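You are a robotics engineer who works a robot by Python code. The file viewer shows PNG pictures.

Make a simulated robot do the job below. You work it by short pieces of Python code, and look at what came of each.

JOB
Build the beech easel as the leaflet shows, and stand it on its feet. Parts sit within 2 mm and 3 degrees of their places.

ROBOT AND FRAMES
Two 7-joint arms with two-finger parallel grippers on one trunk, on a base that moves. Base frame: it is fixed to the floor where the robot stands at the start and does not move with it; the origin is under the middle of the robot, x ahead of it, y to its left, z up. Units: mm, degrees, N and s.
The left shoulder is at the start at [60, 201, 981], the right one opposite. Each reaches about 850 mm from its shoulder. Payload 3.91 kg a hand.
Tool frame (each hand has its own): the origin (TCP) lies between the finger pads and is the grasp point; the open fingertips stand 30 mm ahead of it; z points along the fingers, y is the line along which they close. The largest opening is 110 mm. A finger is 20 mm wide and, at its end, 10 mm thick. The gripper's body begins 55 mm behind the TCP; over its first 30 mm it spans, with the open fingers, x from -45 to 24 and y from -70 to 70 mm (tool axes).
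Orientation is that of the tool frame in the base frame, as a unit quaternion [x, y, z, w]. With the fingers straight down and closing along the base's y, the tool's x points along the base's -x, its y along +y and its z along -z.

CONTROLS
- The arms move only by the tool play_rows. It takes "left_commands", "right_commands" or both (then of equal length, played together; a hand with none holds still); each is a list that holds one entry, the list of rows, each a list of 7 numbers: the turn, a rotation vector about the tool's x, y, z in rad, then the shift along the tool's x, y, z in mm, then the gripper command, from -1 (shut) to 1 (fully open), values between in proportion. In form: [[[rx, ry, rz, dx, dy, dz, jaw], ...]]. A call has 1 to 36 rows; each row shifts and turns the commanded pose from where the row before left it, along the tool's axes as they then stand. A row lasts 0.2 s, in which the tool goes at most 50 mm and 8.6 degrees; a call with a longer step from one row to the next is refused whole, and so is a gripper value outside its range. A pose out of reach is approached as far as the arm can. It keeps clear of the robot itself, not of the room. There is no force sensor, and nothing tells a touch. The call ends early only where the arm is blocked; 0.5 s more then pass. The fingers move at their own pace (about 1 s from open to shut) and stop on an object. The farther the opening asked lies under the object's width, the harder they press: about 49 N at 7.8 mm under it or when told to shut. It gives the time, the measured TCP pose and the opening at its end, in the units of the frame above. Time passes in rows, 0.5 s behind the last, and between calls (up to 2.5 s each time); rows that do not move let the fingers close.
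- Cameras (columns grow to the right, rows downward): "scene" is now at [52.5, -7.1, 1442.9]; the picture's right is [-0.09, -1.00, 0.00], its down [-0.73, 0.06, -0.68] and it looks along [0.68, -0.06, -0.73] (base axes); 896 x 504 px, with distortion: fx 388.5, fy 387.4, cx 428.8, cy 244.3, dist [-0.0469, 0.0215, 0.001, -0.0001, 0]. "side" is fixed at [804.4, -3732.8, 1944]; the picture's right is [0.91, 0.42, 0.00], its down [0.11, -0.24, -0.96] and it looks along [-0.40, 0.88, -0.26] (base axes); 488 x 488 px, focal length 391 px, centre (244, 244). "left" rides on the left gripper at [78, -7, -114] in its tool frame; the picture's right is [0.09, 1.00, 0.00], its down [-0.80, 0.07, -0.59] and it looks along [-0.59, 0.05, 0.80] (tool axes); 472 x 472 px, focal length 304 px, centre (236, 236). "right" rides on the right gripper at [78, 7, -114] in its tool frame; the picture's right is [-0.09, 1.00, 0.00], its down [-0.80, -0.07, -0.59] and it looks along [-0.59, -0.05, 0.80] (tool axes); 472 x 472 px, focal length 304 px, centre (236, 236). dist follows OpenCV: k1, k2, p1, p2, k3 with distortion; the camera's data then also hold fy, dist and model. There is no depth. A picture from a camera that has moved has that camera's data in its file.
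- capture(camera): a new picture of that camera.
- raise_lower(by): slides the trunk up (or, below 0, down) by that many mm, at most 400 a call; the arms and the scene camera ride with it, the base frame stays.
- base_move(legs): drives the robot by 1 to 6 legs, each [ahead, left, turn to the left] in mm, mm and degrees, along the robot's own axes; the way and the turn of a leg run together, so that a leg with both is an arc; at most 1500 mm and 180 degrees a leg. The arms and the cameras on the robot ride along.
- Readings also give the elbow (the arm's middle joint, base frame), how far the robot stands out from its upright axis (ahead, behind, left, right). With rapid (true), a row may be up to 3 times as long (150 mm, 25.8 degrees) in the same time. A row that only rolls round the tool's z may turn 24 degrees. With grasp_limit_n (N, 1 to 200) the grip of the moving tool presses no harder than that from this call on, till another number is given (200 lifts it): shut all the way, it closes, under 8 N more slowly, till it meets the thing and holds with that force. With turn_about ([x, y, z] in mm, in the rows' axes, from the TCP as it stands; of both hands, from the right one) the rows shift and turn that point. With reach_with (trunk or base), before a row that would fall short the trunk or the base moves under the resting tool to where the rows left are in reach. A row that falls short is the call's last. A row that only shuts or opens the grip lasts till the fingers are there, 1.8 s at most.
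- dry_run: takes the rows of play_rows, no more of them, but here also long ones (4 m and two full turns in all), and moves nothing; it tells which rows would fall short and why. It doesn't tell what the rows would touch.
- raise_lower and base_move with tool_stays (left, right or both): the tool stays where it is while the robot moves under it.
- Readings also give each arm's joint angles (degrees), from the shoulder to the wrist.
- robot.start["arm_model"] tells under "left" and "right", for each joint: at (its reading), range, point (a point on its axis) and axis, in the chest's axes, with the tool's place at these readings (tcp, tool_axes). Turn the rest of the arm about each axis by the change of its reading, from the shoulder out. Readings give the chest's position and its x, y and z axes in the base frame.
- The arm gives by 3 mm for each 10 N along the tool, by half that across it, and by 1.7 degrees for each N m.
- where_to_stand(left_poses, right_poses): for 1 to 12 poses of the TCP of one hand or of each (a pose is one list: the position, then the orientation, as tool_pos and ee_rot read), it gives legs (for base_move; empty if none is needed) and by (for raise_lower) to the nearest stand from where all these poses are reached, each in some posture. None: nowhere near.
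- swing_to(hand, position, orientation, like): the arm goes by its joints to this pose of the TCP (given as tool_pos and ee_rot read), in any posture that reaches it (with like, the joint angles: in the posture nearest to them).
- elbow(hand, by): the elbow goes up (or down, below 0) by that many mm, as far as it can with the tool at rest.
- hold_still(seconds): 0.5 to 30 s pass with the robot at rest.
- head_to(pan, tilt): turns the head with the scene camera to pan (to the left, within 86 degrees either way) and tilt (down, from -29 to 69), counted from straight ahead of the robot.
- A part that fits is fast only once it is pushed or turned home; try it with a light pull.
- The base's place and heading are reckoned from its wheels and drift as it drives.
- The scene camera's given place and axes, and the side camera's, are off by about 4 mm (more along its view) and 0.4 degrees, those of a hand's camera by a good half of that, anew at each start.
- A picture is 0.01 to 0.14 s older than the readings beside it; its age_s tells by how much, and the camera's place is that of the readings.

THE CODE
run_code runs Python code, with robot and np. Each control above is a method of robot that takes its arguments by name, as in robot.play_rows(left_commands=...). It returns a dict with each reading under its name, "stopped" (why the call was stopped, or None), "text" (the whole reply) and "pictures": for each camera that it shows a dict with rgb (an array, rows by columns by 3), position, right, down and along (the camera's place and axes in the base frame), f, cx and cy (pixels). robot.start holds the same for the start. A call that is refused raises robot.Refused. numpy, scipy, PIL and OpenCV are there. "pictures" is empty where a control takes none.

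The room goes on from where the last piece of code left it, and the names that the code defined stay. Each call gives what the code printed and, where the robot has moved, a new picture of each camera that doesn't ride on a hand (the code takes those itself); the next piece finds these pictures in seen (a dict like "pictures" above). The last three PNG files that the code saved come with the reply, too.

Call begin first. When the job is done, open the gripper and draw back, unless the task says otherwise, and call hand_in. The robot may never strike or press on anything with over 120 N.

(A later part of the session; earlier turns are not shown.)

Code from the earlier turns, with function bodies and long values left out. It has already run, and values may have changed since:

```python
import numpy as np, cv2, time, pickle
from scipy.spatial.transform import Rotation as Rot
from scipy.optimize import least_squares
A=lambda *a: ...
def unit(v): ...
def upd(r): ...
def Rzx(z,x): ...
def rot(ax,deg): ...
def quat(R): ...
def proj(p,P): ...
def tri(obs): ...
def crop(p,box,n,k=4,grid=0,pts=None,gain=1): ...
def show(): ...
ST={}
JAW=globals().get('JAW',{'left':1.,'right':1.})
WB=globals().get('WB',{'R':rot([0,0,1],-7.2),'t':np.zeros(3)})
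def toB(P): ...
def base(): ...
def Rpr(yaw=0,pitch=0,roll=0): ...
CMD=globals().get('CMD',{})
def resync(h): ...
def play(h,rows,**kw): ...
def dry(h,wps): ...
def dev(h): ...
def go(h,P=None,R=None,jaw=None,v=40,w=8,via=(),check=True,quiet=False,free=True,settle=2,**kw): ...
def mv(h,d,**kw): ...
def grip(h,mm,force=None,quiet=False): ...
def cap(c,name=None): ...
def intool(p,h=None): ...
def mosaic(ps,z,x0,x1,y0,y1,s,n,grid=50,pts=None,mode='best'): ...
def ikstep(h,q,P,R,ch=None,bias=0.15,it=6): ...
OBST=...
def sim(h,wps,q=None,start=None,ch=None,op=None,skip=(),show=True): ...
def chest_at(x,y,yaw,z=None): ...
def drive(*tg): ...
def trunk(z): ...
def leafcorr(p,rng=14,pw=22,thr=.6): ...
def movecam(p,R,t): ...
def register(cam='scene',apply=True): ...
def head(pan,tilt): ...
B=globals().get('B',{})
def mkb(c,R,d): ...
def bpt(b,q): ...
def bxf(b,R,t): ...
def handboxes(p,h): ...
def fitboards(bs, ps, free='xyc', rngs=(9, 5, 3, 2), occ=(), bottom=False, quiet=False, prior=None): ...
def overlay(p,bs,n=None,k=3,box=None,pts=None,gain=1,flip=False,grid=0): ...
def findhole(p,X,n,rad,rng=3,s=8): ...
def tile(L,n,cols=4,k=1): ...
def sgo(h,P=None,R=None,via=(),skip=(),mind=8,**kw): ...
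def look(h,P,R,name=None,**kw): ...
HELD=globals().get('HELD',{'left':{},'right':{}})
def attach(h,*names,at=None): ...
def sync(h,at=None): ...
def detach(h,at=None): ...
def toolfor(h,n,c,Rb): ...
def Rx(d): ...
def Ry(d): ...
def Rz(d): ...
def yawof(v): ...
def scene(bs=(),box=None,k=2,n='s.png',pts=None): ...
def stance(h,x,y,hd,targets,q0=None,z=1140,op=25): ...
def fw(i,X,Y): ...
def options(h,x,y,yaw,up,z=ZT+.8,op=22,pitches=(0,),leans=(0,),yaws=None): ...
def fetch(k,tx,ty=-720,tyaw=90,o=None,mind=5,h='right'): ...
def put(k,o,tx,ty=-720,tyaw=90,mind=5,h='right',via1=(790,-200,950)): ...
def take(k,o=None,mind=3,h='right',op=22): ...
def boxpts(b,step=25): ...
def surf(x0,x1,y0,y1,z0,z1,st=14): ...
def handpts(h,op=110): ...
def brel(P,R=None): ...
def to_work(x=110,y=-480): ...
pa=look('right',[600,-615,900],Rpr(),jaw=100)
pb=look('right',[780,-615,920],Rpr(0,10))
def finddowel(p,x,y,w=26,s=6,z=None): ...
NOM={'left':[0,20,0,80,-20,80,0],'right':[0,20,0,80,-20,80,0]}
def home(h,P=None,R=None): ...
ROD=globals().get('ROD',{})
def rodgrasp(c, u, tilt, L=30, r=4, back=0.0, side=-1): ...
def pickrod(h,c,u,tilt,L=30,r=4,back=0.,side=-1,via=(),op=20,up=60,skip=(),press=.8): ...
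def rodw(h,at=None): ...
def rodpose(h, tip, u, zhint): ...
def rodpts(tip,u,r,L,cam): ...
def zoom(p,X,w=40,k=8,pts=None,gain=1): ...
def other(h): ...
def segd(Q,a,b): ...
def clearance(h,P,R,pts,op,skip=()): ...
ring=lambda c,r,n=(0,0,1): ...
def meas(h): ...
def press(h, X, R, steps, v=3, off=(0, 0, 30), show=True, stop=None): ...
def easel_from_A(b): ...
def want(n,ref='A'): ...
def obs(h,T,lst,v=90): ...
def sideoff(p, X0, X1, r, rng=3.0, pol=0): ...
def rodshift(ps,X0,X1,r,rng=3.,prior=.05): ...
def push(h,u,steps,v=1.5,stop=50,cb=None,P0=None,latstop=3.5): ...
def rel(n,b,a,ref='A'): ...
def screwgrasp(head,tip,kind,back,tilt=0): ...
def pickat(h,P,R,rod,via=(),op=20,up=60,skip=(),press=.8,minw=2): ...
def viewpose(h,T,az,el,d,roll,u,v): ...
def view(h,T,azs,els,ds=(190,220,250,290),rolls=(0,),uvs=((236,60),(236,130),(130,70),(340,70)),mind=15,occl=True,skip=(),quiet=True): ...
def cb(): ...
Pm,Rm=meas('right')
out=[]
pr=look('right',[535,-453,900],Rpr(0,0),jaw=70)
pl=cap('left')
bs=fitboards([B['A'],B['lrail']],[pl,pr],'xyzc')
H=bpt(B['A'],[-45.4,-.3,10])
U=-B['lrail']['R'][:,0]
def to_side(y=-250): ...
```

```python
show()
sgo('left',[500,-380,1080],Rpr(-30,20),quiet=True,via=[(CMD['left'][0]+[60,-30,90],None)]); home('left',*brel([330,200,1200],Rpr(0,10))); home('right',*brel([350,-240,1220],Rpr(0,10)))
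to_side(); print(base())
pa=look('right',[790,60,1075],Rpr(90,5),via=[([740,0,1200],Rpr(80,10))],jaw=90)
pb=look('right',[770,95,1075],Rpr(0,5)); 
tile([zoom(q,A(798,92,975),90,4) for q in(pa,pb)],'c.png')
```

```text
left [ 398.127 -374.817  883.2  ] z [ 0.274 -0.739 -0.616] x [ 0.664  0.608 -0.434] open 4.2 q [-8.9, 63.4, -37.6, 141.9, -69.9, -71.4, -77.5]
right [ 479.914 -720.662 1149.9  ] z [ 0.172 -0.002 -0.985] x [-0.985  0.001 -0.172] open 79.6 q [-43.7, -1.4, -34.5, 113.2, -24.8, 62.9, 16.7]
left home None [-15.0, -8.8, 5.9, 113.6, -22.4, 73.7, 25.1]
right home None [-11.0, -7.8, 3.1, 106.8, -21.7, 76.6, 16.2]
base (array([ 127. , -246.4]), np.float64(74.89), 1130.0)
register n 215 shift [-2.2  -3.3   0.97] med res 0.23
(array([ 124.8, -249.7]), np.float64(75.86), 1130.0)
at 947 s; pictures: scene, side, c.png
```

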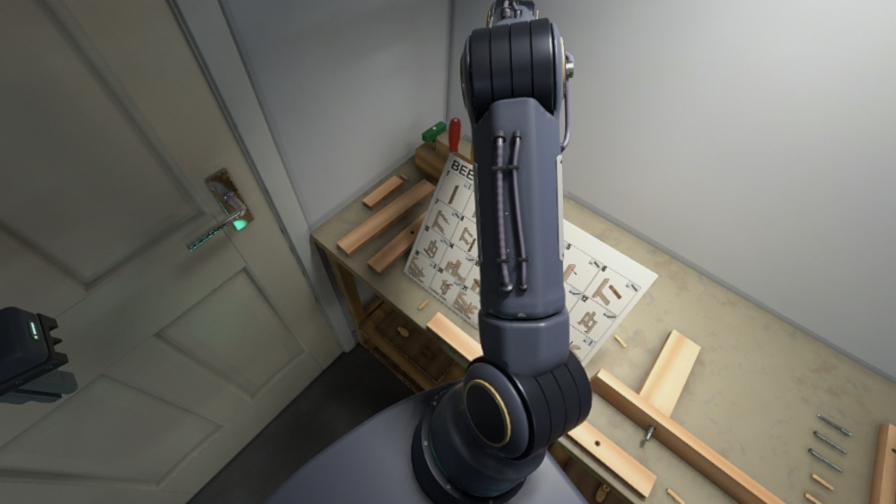

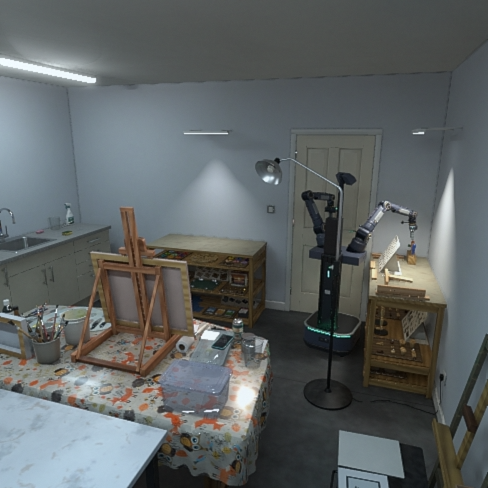

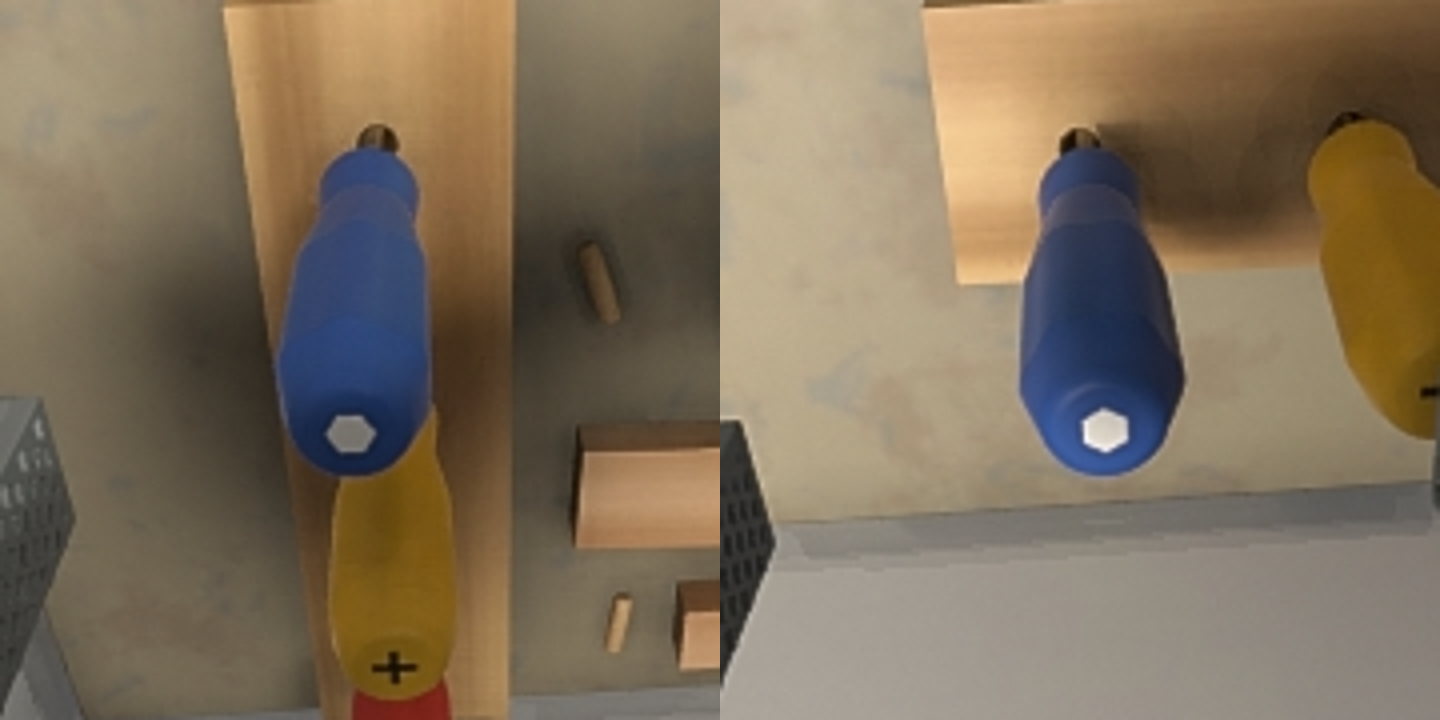

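```python
show(); print(base(),dev('right'))
def unz(p,X,w,k,sx,sy):
    u,v=proj(p,X)[0]; return p,int(u)-w+(sx+.5)/k-.5,int(v)-w+(sy+.5)/k-.5
c=A(798,92,975)
top,e=tri([unz(pa,c,90,4,351,434),unz(pb,c,90,4,1105-720,431)]); print('top',top,e)
hs=[findhole(q,[797,91.5,869.7],[0,0,1],5,4) for q in(pa,pb)]; print([x[0] for x in hs])
for q in(pa,pb):
    for z0,z1,r in((978,945,15),(899,893,11.5)):
        X0=A(top[0],top[1],z0); X1=A(top[0],top[1],z1); best=[]
        for rr in np.arange(r-2,r+2.1,.5):
            o,n,sc=sideoff(q,X0,X1,rr,4); best.append((sc,rr,o))
        print(z0,np.round(max(best),2),n.round(2))
tile([mosaic([q],z,775,825,67,117,10,None,10) for z in(997,982) for q in(pa,pb)],'c.png',4)
```

```text
left [   4.756  119.33  1199.6  ] z [ 0.042  0.171 -0.984] x [-0.237 -0.955 -0.176] open 4.2 q [-15.1, -9.0, 6.0, 113.6, -22.3, 73.9, 25.1]
right [ 770.988   94.618 1076.2  ] z [ 0.088 -0.001 -0.996] x [-0.996 -0.003 -0.088] open 89.4 q [7.6, 39.5, -46.4, 61.9, 10.6, 69.9, 31.6]
(array([ 124.8, -249.7]), np.float64(75.86), 1131.1) (array([ 0.6, -0.3,  0.7]), array([-0.1, -0. ,  0.1]))
top [800.318  95.254 995.037] [0.43, 0.44]
[array([795.375,  89.375, 869.7  ]), array([795.25 ,  91.125, 869.7  ])]
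978 [17.72 15.5  -0.4 ] [ 0.99 -0.14  0.  ]
899 [16.91 12.   -2.3 ] [ 0.99 -0.14  0.  ]
978 [22.9  15.5   0.55] [-0.05 -1.   -0.  ]
899 [16.79 12.    2.15] [-0.05 -1.   -0.  ]
at 947 s; pictures: c.png
```

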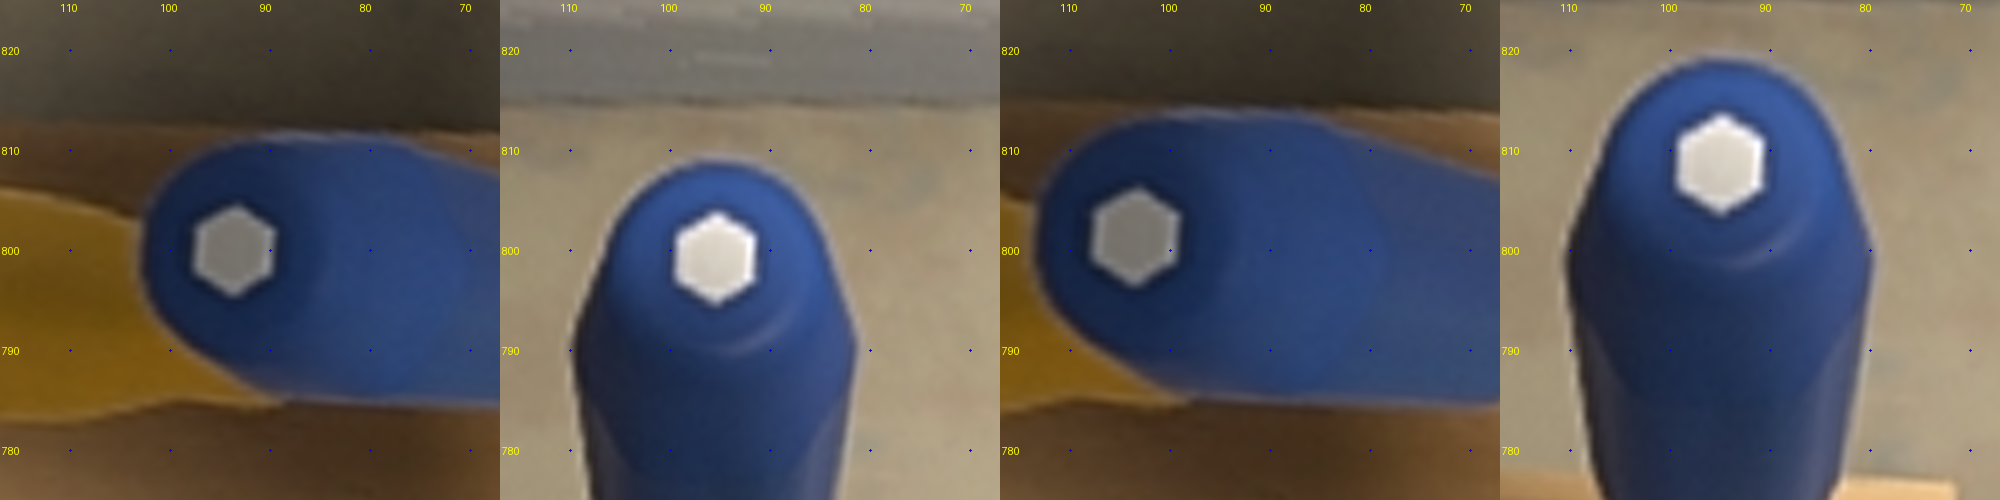

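```python
ax=unit([-.023,-.022,-1]); Rg=Rzx(ax,[0,-1,0]); Pg=top+ax*42
OB_blue=OBST.pop('blue')
sgo('right',Pg-ax*100,Rg,jaw=46,quiet=True); sgo('right',Pg,Rg,v=12); assert np.abs(dev('right')[0]).max()<3
grip('right',0); go('right',Pg-ax*30,Rg,v=6); go('right',Pg-ax*120,Rg,v=15)
DRV={'blue':{'P':Pg.copy(),'R':Rg.copy(),'hole':A(795.4,90.6,869.7)}}
p=cap('right'); q=intool(p)
tile([crop(p,(150,40,330,290),None,4,0,proj(q,[[0,0,z] for z in range(60,170,10)]),1.4)],'c.png')
```

```text
right at [798.5  94.7 953.6] err [-0.9  0.4  0.5] rot [-0.   0.3 -0.1] open 45.8 elb [ 567.  -57. 1290.] 
right opening 26.7 dev [-0.4  0.6  0.5] [-0.   0.2 -0.1]
right at [801.3  95.1 984.7] err [1.2 0.1 1.7] rot [-0.1  0.4 -0.1] open 26.7 elb [ 564.  -62. 1302.] 
right at [ 804.2   98.6 1073.7] err [2.1 1.7 0.7] rot [-0.   0.1 -0.1] open 26.7 elb [ 553.  -76. 1322.]
at 958 s; pictures: scene, side, c.png
```

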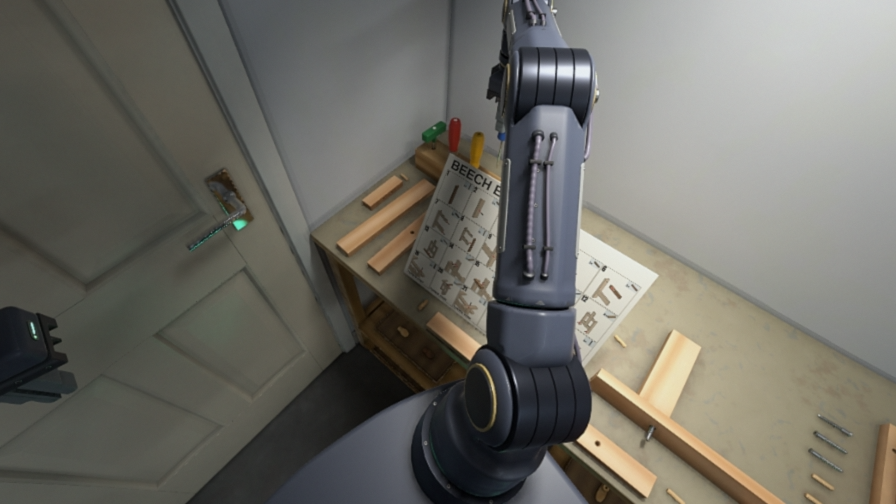

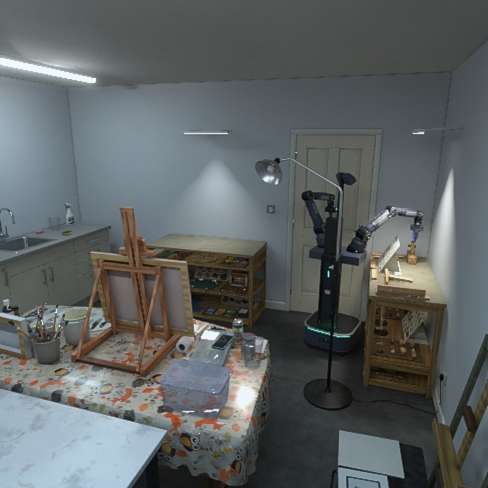

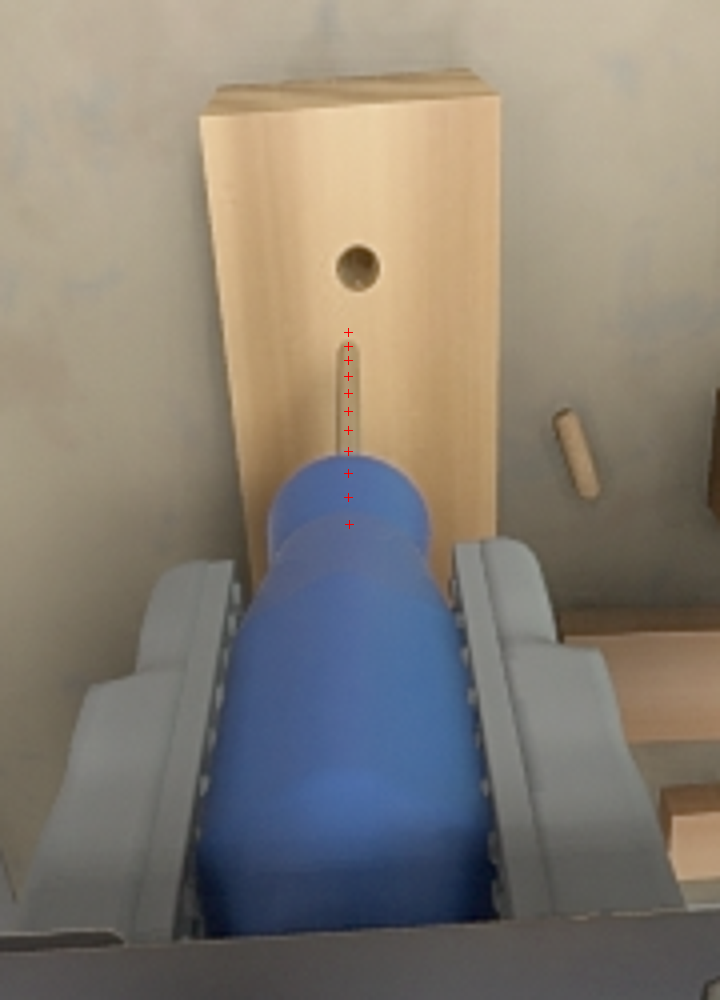

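```python
def setdriver(h,tip=(0,0,149),u=(0,0,1)):
    ROD[h]={'tip':A(tip),'u':unit(u),'L':190,'r':2.3}
    HELD[h]={'drvh':mkb([0,0,10],np.eye(3),(30,30,105)),'drvs':mkb([0,0,tip[2]-43],np.eye(3),(6,6,86))}
setdriver('right')
mv('right',[0,0,190],quiet=True); sgo('right',*brel([380,-240,1270],Rpr(0,0)),quiet=True)
HD=H-U*27.6; print(HD,U)
def drvpose(h,tip,u,roll,up=(0,0,1)):
    r=ROD[h]; R=Rzx(u,up)@Rz(roll)@Rzx(r['u'],[1,0,0]).T; return A(tip)-R@r['tip'],R
def teststance(x,y,hd,z,HD,U,hold):
    ch=chest_at(x,y,hd,z); print('stance',x,y,hd,z)
    P,R=drvpose('right',HD,U,180); q,e,pts=ikstep('right',NOM['right'],P,R,ch,it=80)
    Wb=ch[1].T@(pts[5]-ch[0]); print(' right',q.round(),'e%.1f'%e,'wrist rel',Wb.round(),'elb',pts[3].round())
    q,e,pts=ikstep('left',NOM['left'],*hold,ch,it=80); print(' left',q.round(),'e%.1f'%e,'elb',pts[3].round(),{k:v for k,v in clearance('left',*hold,pts,70,skip=('ohand',)).items() if v[0]<50 and k!='oarm'})
hold=(A(575,-438,845),Rpr(0,0))
for s in[(60,-120,-40,1130),(20,-160,-35,1130),(-40,-250,-25,1130),(-120,-330,-10,1130),(40,-140,-40,1050)]: teststance(*s,HD,U,hold)
```

```text
Traceback (most recent call last):
  File "code89", line 6, in <module>
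    mv('right',[0,0,190],quiet=True); sgo('right',*brel([380,-240,1270],Rpr(0,0)),quiet=True)
    ~~^^^^^^^^^^^^^^^^^^^^^^^^^^^^^^
RuntimeError: right hand would fall short: row 1 (row 1: joint 6 at its end (1 is at the shoulder); short by 52.0 mm and 0.0 degrees; no clear posture reaches the last pose from here; it does with the base 71.0 mm ahead and -71.0 to the left; it does with the tool turned by [4.0, -30.0, 1.0] degrees about the base axes; with reach_with the robot looks for a place from which the rows are in reach)
at 958 s; pictures: scene, side
```

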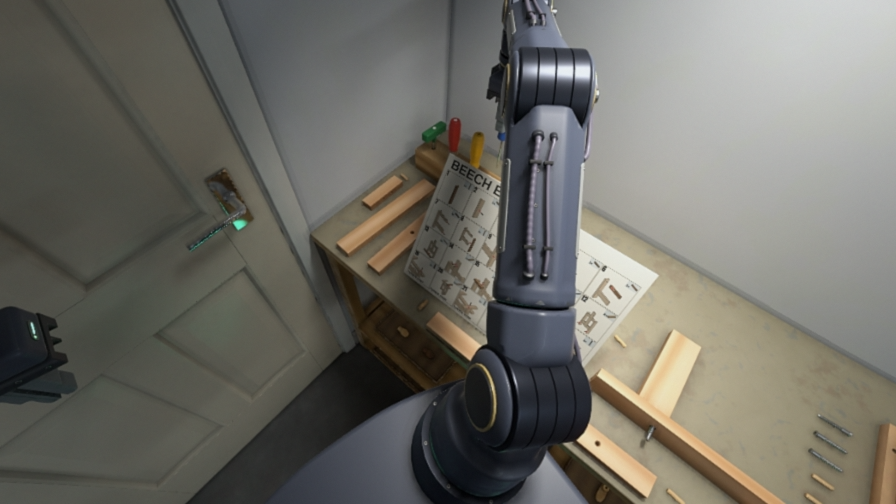

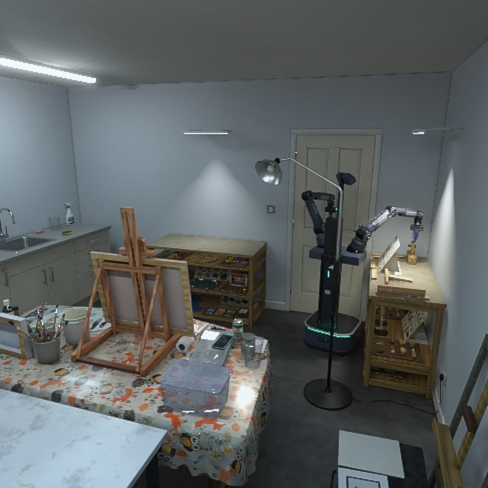

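```python
sgo('right',[780,-60,1220],Rpr(70,30),via=[([790,0,1100],Rpr(85,5))],quiet=True); sgo('right',*brel([400,-240,1270],Rpr(0,25)),quiet=True)
HD=H-U*27.6; print(HD,U)
def drvpose(h,tip,u,roll,up=(0,0,1)):
    r=ROD[h]; R=Rzx(u,up)@Rz(roll)@Rzx(r['u'],[1,0,0]).T; return A(tip)-R@r['tip'],R
def teststance(x,y,hd,z,HD,U,hold):
    ch=chest_at(x,y,hd,z); print('stance',x,y,hd,z)
    P,R=drvpose('right',HD,U,180); q,e,pts=ikstep('right',NOM['right'],P,R,ch,it=80)
    Wb=ch[1].T@(pts[5]-ch[0]); print(' right',q.round(),'e%.1f'%e,'wrist rel',Wb.round(),'elb',pts[3].round())
    q,e,pts=ikstep('left',NOM['left'],*hold,ch,it=80); print(' left',q.round(),'e%.1f'%e,'elb',pts[3].round(),{k:v for k,v in clearance('left',*hold,pts,70,skip=('ohand',)).items() if v[0]<50 and k!='oarm'})
hold=(A(575,-438,845),Rpr(0,0))
for s in[(60,-120,-40,1130),(20,-160,-35,1130),(-40,-250,-25,1130),(-120,-330,-10,1130),(40,-140,-40,1050)]: teststance(*s,HD,U,hold)
```

```text
[ 508.849 -452.926  831.624] [ 0.996 -0.019 -0.091]
stance 60 -120 -40 1130
 right [ 19.  83.  -0. 115. -52. -84. -31.] e0.0 wrist rel [ 283. -188. -266.] elb [ 144. -605. 1132.]
 left [ -9.  72.  -2.  62. -23.  51.  64.] e0.0 elb [ 469. -218. 1244.] {'table': (np.float64(15.200000000000045), 'hand'), 'A': (np.float64(5.978136631759492), 'hand'), 'lrail': (np.float64(4.860374133383289), 'hand')}
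stance 20 -160 -35 1130
 right [ 11.  86.  -1. 116. -41. -91. -31.] e0.0 wrist rel [ 276. -156. -266.] elb [ 183. -606. 1130.]
 left [ -9.  74.  -2.  57. -23.  54.  57.] e0.0 elb [ 439. -225. 1233.] {'table': (np.float64(15.200000000000045), 'hand'), 'A': (np.float64(5.978136631759492), 'hand'), 'lrail': (np.float64(4.860374133383289), 'hand')}
stance -40 -250 -25 1130
 right [   1.   91.    2.  115.  -21. -100.  -30.] e0.0 wrist rel [ 261.  -95. -266.] elb [ 234. -601. 1123.]
 left [ -8.  78.  -1.  48. -22.  59.  45.] e0.0 elb [ 386. -249. 1211.] {'table': (np.float64(15.200000000000045), 'hand'), 'A': (np.float64(5.978136631759492), 'hand'), 'lrail': (np.float64(4.860374133383289), 'hand')}
stance -120 -330 -10 1130
 right [ -15.   91.   -5.  109.    8. -100.  -13.] e0.0 wrist rel [ 292.  -66. -266.] elb [ 239. -515. 1157.]
 left [-12. 118.  -1.   2. -21. 115.  10.] e414.7 elb [ 241. -303. 1003.] {'table': (np.float64(15.200000000000045), 'hand'), 'A': (np.float64(5.978136631759492), 'hand'), 'lrail': (np.float64(4.860374133383289), 'hand'), 'f1': (np.float64(9.38794918727384), 'fore')}
stance 40 -140 -40 1050
 right [  6.  71.  -0. 126. -40. -86. -27.] e0.0 wrist rel [ 286. -160. -186.] elb [ 156. -588. 1142.]
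 left [ -9.  62.  -2.  65. -22.  58.  61.] e0.0 elb [ 446. -206. 1215.] {'table': (np.float64(15.200000000000045), 'hand'), 'A': (np.float64(5.978136631759492), 'hand'), 'lrail': (np.float64(4.860374133383289), 'hand')}
at 963 s; pictures: scene, side
```

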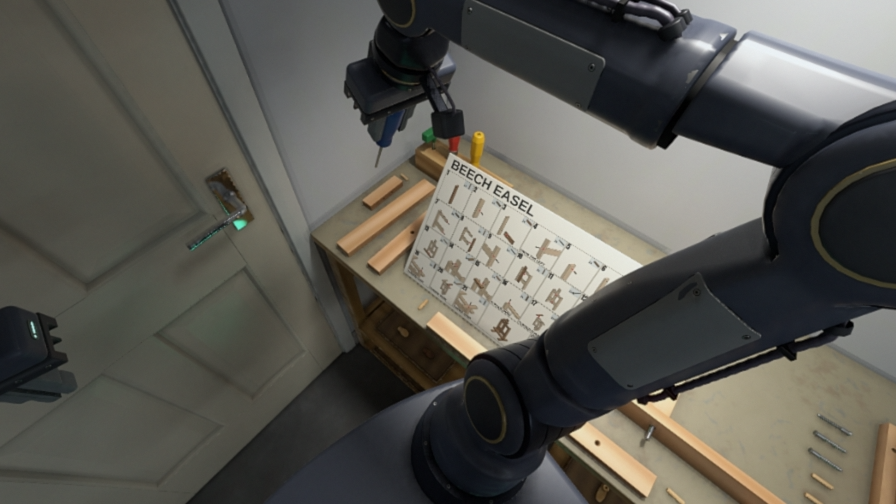

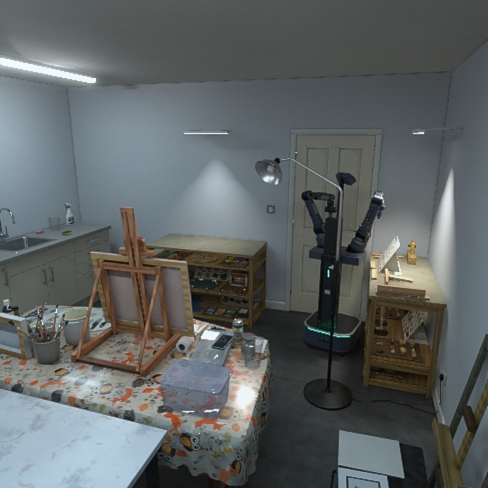

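```python
def teststance(x,y,hd,z,HD,U,hold):
    ch=chest_at(x,y,hd,z); P,R=drvpose('right',HD,U,180); q,e,pts=ikstep('right',NOM['right'],P,R,ch,it=80)
    Wb=ch[1].T@(pts[5]-ch[0]); ql,el,pl_=ikstep('left',NOM['left'],*hold,ch,it=80)
    print((x,y,hd,z),'R',q.round().astype(int),'e%.0f'%e,'wr',Wb.round(),'| L',ql.round().astype(int),'e%.0f'%el,'leaf',round(clearance('left',*hold,pl_,70)['leaflet'][0]))
for s in[(0,-100,-55,1030),(-20,-110,-55,980),(-30,-140,-55,980),(-30,-120,-65,980),(-40,-160,-60,950),(0,-110,-45,950)]: teststance(*s,HD,U,hold)
```

```text
(0, -100, -55, 1030) R [-12  71   0 109 -39 -69 -12] e0 wr [ 373.  -70. -166.] | L [  5  55  -3  63 -21  61  58] e0 leaf 69
(-20, -110, -55, 980) R [-18  64   0 110 -34 -64  -9] e0 wr [ 376.  -48. -116.] | L [  6  52  -3  60 -19  68  55] e0 leaf 69
(-30, -140, -55, 980) R [-23  65   0 111 -28 -66 -11] e0 wr [ 358.  -23. -116.] | L [  8  48  -3  64 -19  65  53] e0 leaf 69
(-30, -120, -65, 980) R [-29  69   0 102 -34 -60  -4] e0 wr [ 374.   31. -116.] | L [ 18  42  -4  70 -18  63  52] e0 leaf 69
(-40, -160, -60, 950) R [-33  64   0 109 -25 -61  -7] e0 wr [346.  27. -86.] | L [ 14  40  -4  69 -18  66  49] e0 leaf 69
(0, -110, -45, 950) R [ -7  53   1 123 -34 -67 -13] e0 wr [ 348. -127.  -86.] | L [ -7  58  -2  50 -19  75  56] e0 leaf 69
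at 963 s; pictures: none, as the robot has not moved
```

```python
drive((0,-220,75),(0,-220,-52),(0,-120,-52)); head(45,48); register()
trunk(1000); show()
T=A(400,-453,930)
P,R=drvpose('right',T,U,180); sim('right',[(P,R)]); print(dry('right',[(P,R)])['text'])
```

```text
base (array([   0.9, -117.4]), np.float64(-52.24), 1130.7)
register n 6 shift [ 14.74 -18.45   1.33] med res 0.22
left [ 359.351 -253.774 1068.9  ] z [ 0.11  -0.138 -0.984] x [-0.605  0.776 -0.176] open 4.2 q [-15.5, -8.9, 5.5, 113.5, -22.4, 73.9, 25.1]
right [  51.525 -584.385 1141.3  ] z [ 0.255 -0.338 -0.906] x [-0.556  0.716 -0.423] open 26.7 q [12.0, -9.4, 23.7, 101.0, -21.6, 67.1, 12.9]
right ikerr 52.9 q [-129.  -64. -121.  138.  -22.  -38.  -65.] elb [-222. -609. 1059.] {}
every row is in reach
at 978 s; pictures: scene, side
```

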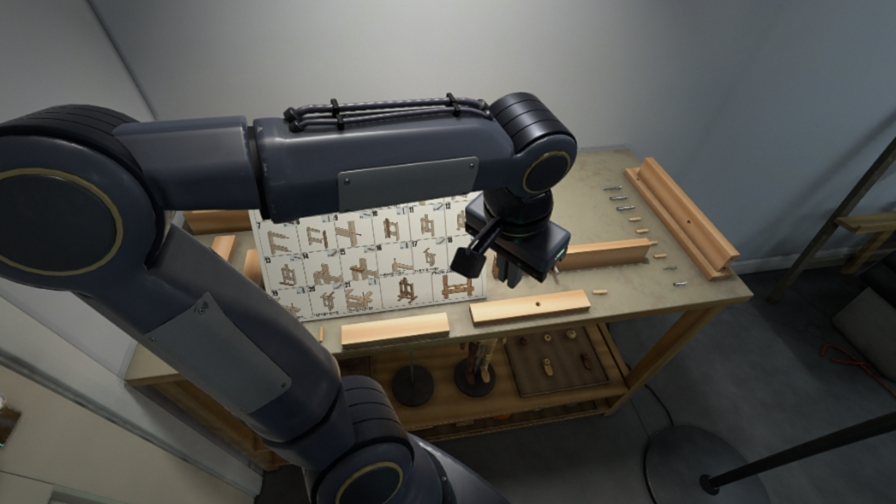

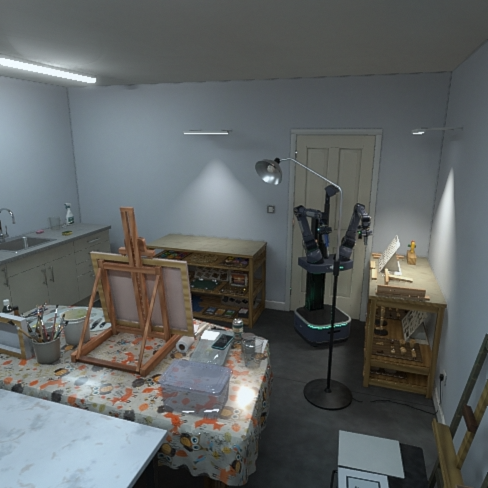

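```python
def register(cam='scene',apply=True):
    for rng in(36,8):
        p=cap(cam); C=leafcorr(p,rng=rng); c0=A(*base()[0],0)
        if len(C)<12: print('register failed',len(C)); return
        def T(x): R=rot([0,0,1],x[2]); return R,c0-R@c0+[x[0],x[1],0]
        f=lambda x:np.r_[(proj(movecam(p,*T(x)),C[:,:3])-C[:,3:]).ravel(),x[2]*.3]
        s=least_squares(f,np.zeros(3),loss='soft_l1',f_scale=1); s=least_squares(f,s.x,loss='cauchy',f_scale=.5)
        print('register n',len(C),'shift',s.x.round(2),'med res',np.median(np.abs(s.fun)).round(2))
        if apply and np.median(np.abs(s.fun))<.9:
            R,t=T(s.x); WB['R']=R@WB['R']; WB['t']=R@WB['t']+t
            for h in CMD: CMD[h]=(R@CMD[h][0]+t,R@CMD[h][1])
        if np.abs(s.x[:2]).max()<3 and abs(s.x[2])<.3: break
sgo('left',[470,-200,1040],Rpr(-5,30),quiet=True,jaw=110)
register('left'); register('left'); register('scene',apply=False); print(base())
```

```text
register n 121 shift [ 4.75  1.66 -1.98] med res 0.19
register n 111 shift [-0.03 -0.04  0.01] med res 0.1
register n 119 shift [-0.    0.05 -0.  ] med res 0.11
register n 129 shift [ 1.32 -1.9   0.05] med res 0.15
(array([   5.6, -115.8]), np.float64(-54.22), 1000.6)
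at 980 s; pictures: scene, side
```

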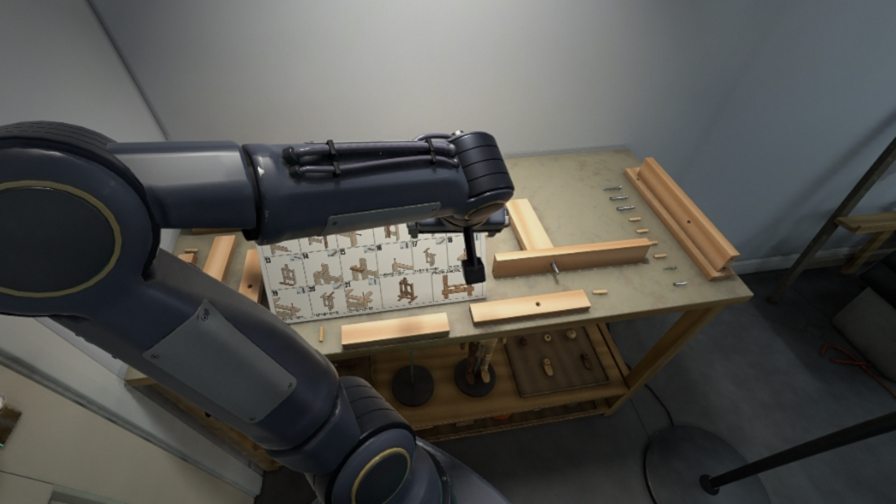

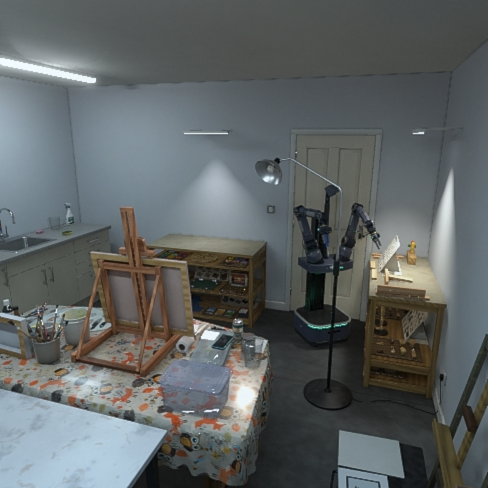

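```python
pa=look('left',[540,-430,930],Rpr(-30,0),via=[([470,-400,1020],Rpr(-20,20))]); pb=look('left',[500,-452,875],Rpr(-3,52))
bs=fitboards([B['A'],B['lrail']],[pa,pb],'xyzc'); B['A'],B['lrail']=bs
H=bpt(B['A'],[-45.4,-.3,10]); U=-B['lrail']['R'][:,0]; HD=H-U*27.6
hs=findhole(pb,HD,-U,2.1,3,s=20); print(HD,hs[0]-HD,hs[1])
d=rodshift([pa,pb],HD+U*3,HD+U*13,3.5)
tile([overlay(q,bs,k=2,flip=True) for q in(pa,pb)]+[hs[3],zoom(pa,HD,30,8,rodpts(H,U,3.5,27.6,pa),1.5)],'c.png',2)
sgo('left',[480,-330,1020],Rpr(-30,20),quiet=True,via=[([480,-440,960],Rpr(-10,40))])
def swing(h,P,R,q0):
    q,e,_=ikstep(h,q0,A(P),R,it=60); print('want q',q.round(),e)
    r=upd(robot.swing_to(hand=h,position=toB(P).tolist(),orientation=quat(WB['R'].T@R),like=q.tolist()))
    upd(robot.hold_still(seconds=.6)); resync(h); print(h,'swung',r['stopped'],ST[h+'_joint angles'])
P,R=drvpose('right',A(400,-453,930),U,180); swing('right',P,R,[-15,65,0,110,-35,-65,-10])
```

```text
fit xyzc [-0.67  0.19  0.09 -0.23] n 93 inl 0.97 c [ 544.9 -498.8  828.8] d [339.4  56.   20. ] ax [-0.021 -1.    -0.001]
[ 508.363 -452.582  831.71 ] [-0.052 -0.249 -0.498] 1.9
rod offs [-0.25, -1.85] -> [-0.44 -1.45 -4.39]
want q [ -9.  40.  -2. 137. -43. -68. -10.] 2.983526909786292e-09
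right swung None [-7.0, 39.4, 0.3, 137.6, -43.1, -66.8, -10.9]
at 992 s; pictures: scene, side, c.png
```

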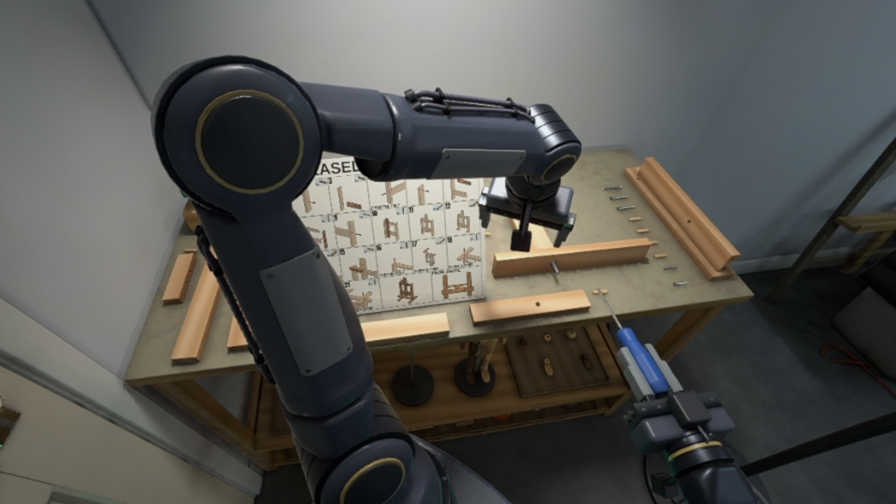

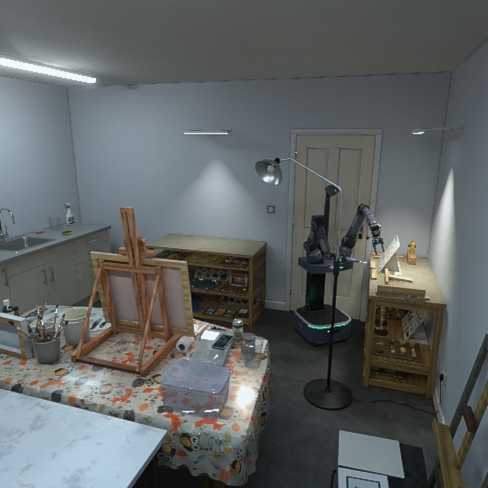

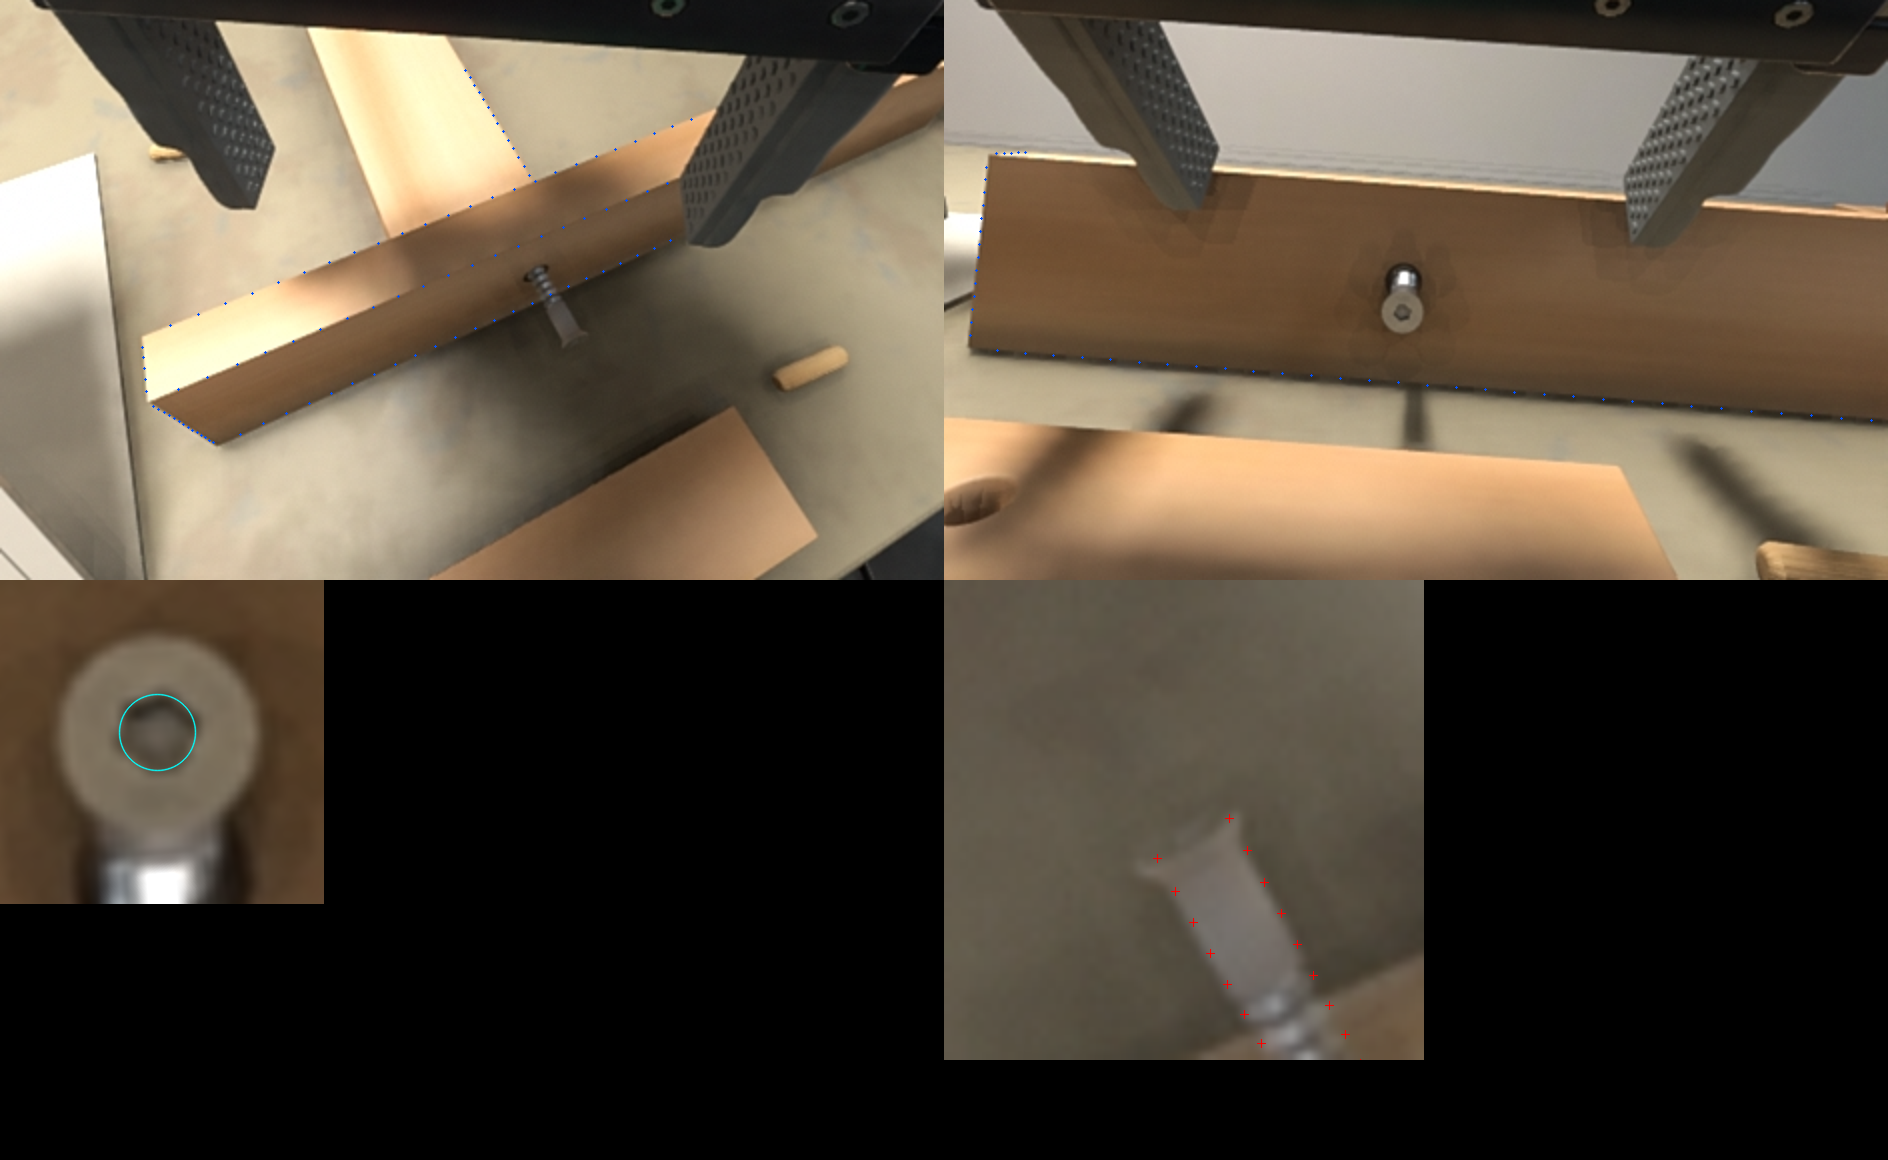

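```python
HD=hs[0].copy()
P,R=drvpose('right',HD-U*14,U,180); sgo('right',P,R,via=[(P-U*70+[0,0,30],R),(P-U*50,R)],v=20,mind=2)
pl=view('left',HD-U*12,(-90,-70),(80,70),ds=(190,210,230,260),rolls=(0,-45,45,90,-90),skip=('drvs','drvh'))
ROLL=180.
def rollto(h,tip,u,roll,w=8.4,**kw):
    global ROLL
    n=int(np.ceil(abs(roll-ROLL)/w-1e-6)); t0=rodw(h)[0]; P,R=CMD[h]; rows=[]
    for i in range(1,max(n,1)+1):
        P1,R1=drvpose(h,t0+(A(tip)-t0)*i/max(n,1),u,ROLL+(roll-ROLL)*i/max(n,1))
        rows.append([*map(float,Rot.from_matrix(R.T@R1).as_rotvec()),*map(float,R.T@(P1-P)),JAW[h]]); P,R=P1,R1
    ROLL=roll; return play(h,rows+[[0,0,0,0,0,0,JAW[h]]]*kw.pop('settle',1),**kw)
for ro in(30,340):
    wps=[drvpose('right',HD-U*14,U,x) for x in np.linspace(180,ro,4)[1:]]; print(dry('right',wps)['text'])
rec=[];ims=[]
for ro in(180,120,60,30,90,150,210,270,330):
    rollto('right',HD-U*14,U,ro,settle=3); p=cap('left'); tip,u=rodw('right')
    o,n,sc=sideoff(p,tip-u*18,tip-u*3,2.2,4); o2,_,_=sideoff(p,tip-u*60,tip-u*45,2.2,4); o3,_,_=sideoff(p,HD+U*3,HD+U*13,3.5)
    rec.append((ro,o,o2,o3,CMD['right'][1].T@n)); print(ro,round(o,2),round(o2,2),round(o3,2),dev('right'),ST['right_joint angles']); ims.append(zoom(p,tip,30,6,rodpts(tip,u,2.2,15,p),1.5))
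tile(ims,'c.png',5)
```

```text
right at [ 346.7 -447.8  844.2] err [ 0.6  1.2 -1.9] rot [ 0.  -0.   0.2] open 26.8 elb [  54. -524. 1154.] 
view left d 190 az -90 el 80 roll 0 (236, 60) {'A': (24, 'hand')}
every row is in reach
every row is in reach
180 -2.85 -1.6 -0.9 (array([ 0. , -0.8, -0.6]), array([ 0. , -0. , -0.1])) [-10.8, 64.6, 2.8, 117.8, -36.2, -69.7, -16.7]
120 -0.8 -2.95 -0.9 (array([ 0.1, -1.6,  0.8]), array([ 0. ,  0.1, -0.4])) [-26.8, 66.1, -14.2, 117.8, -31.7, -78.4, -63.0]
60 -2.95 -1.75 -0.95 (array([ 0.9, -0.1,  0.6]), array([0. , 0.3, 0.2])) [-42.1, 71.8, -30.6, 117.7, -25.4, -86.0, -108.0]
30 -1.6 -3.0 -0.95 (array([ 0.5, -1.2,  0.7]), array([0. , 0.1, 0. ])) [-50.1, 77.4, -39.4, 117.6, -20.1, -90.2, -128.6]
90 -1.0 -2.55 -0.95 (array([ 0.3, -0.7,  1. ]), array([-0.1,  0.3,  0. ])) [-34.6, 68.3, -22.5, 117.7, -28.9, -82.2, -85.8]
150 -0.35 -2.0 -0.9 (array([ 0.6, -1.5,  0.5]), array([-0.2,  0. ,  0.2])) [-18.3, 64.7, -5.4, 117.7, -34.9, -73.6, -40.2]
210 -0.75 -2.3 -0.9 (array([ 0.7, -1.5,  0.3]), array([ 0.1, -0.1,  0.3])) [-2.7, 65.5, 11.3, 117.6, -38.3, -64.7, 6.8]
270 -1.75 -2.75 -0.9 (array([ 0.7, -1.5,  0.8]), array([-0. ,  0. , -0.2])) [12.5, 70.5, 27.8, 117.8, -38.3, -54.7, 51.4]
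330 -1.05 -2.65 -0.9 (array([ 0.5, -1.6,  0.2]), array([-0.1, -0. , -0.1])) [28.4, 82.1, 45.1, 117.7, -34.3, -42.0, 88.9]
at 1015 s; pictures: scene, side, c.png
```

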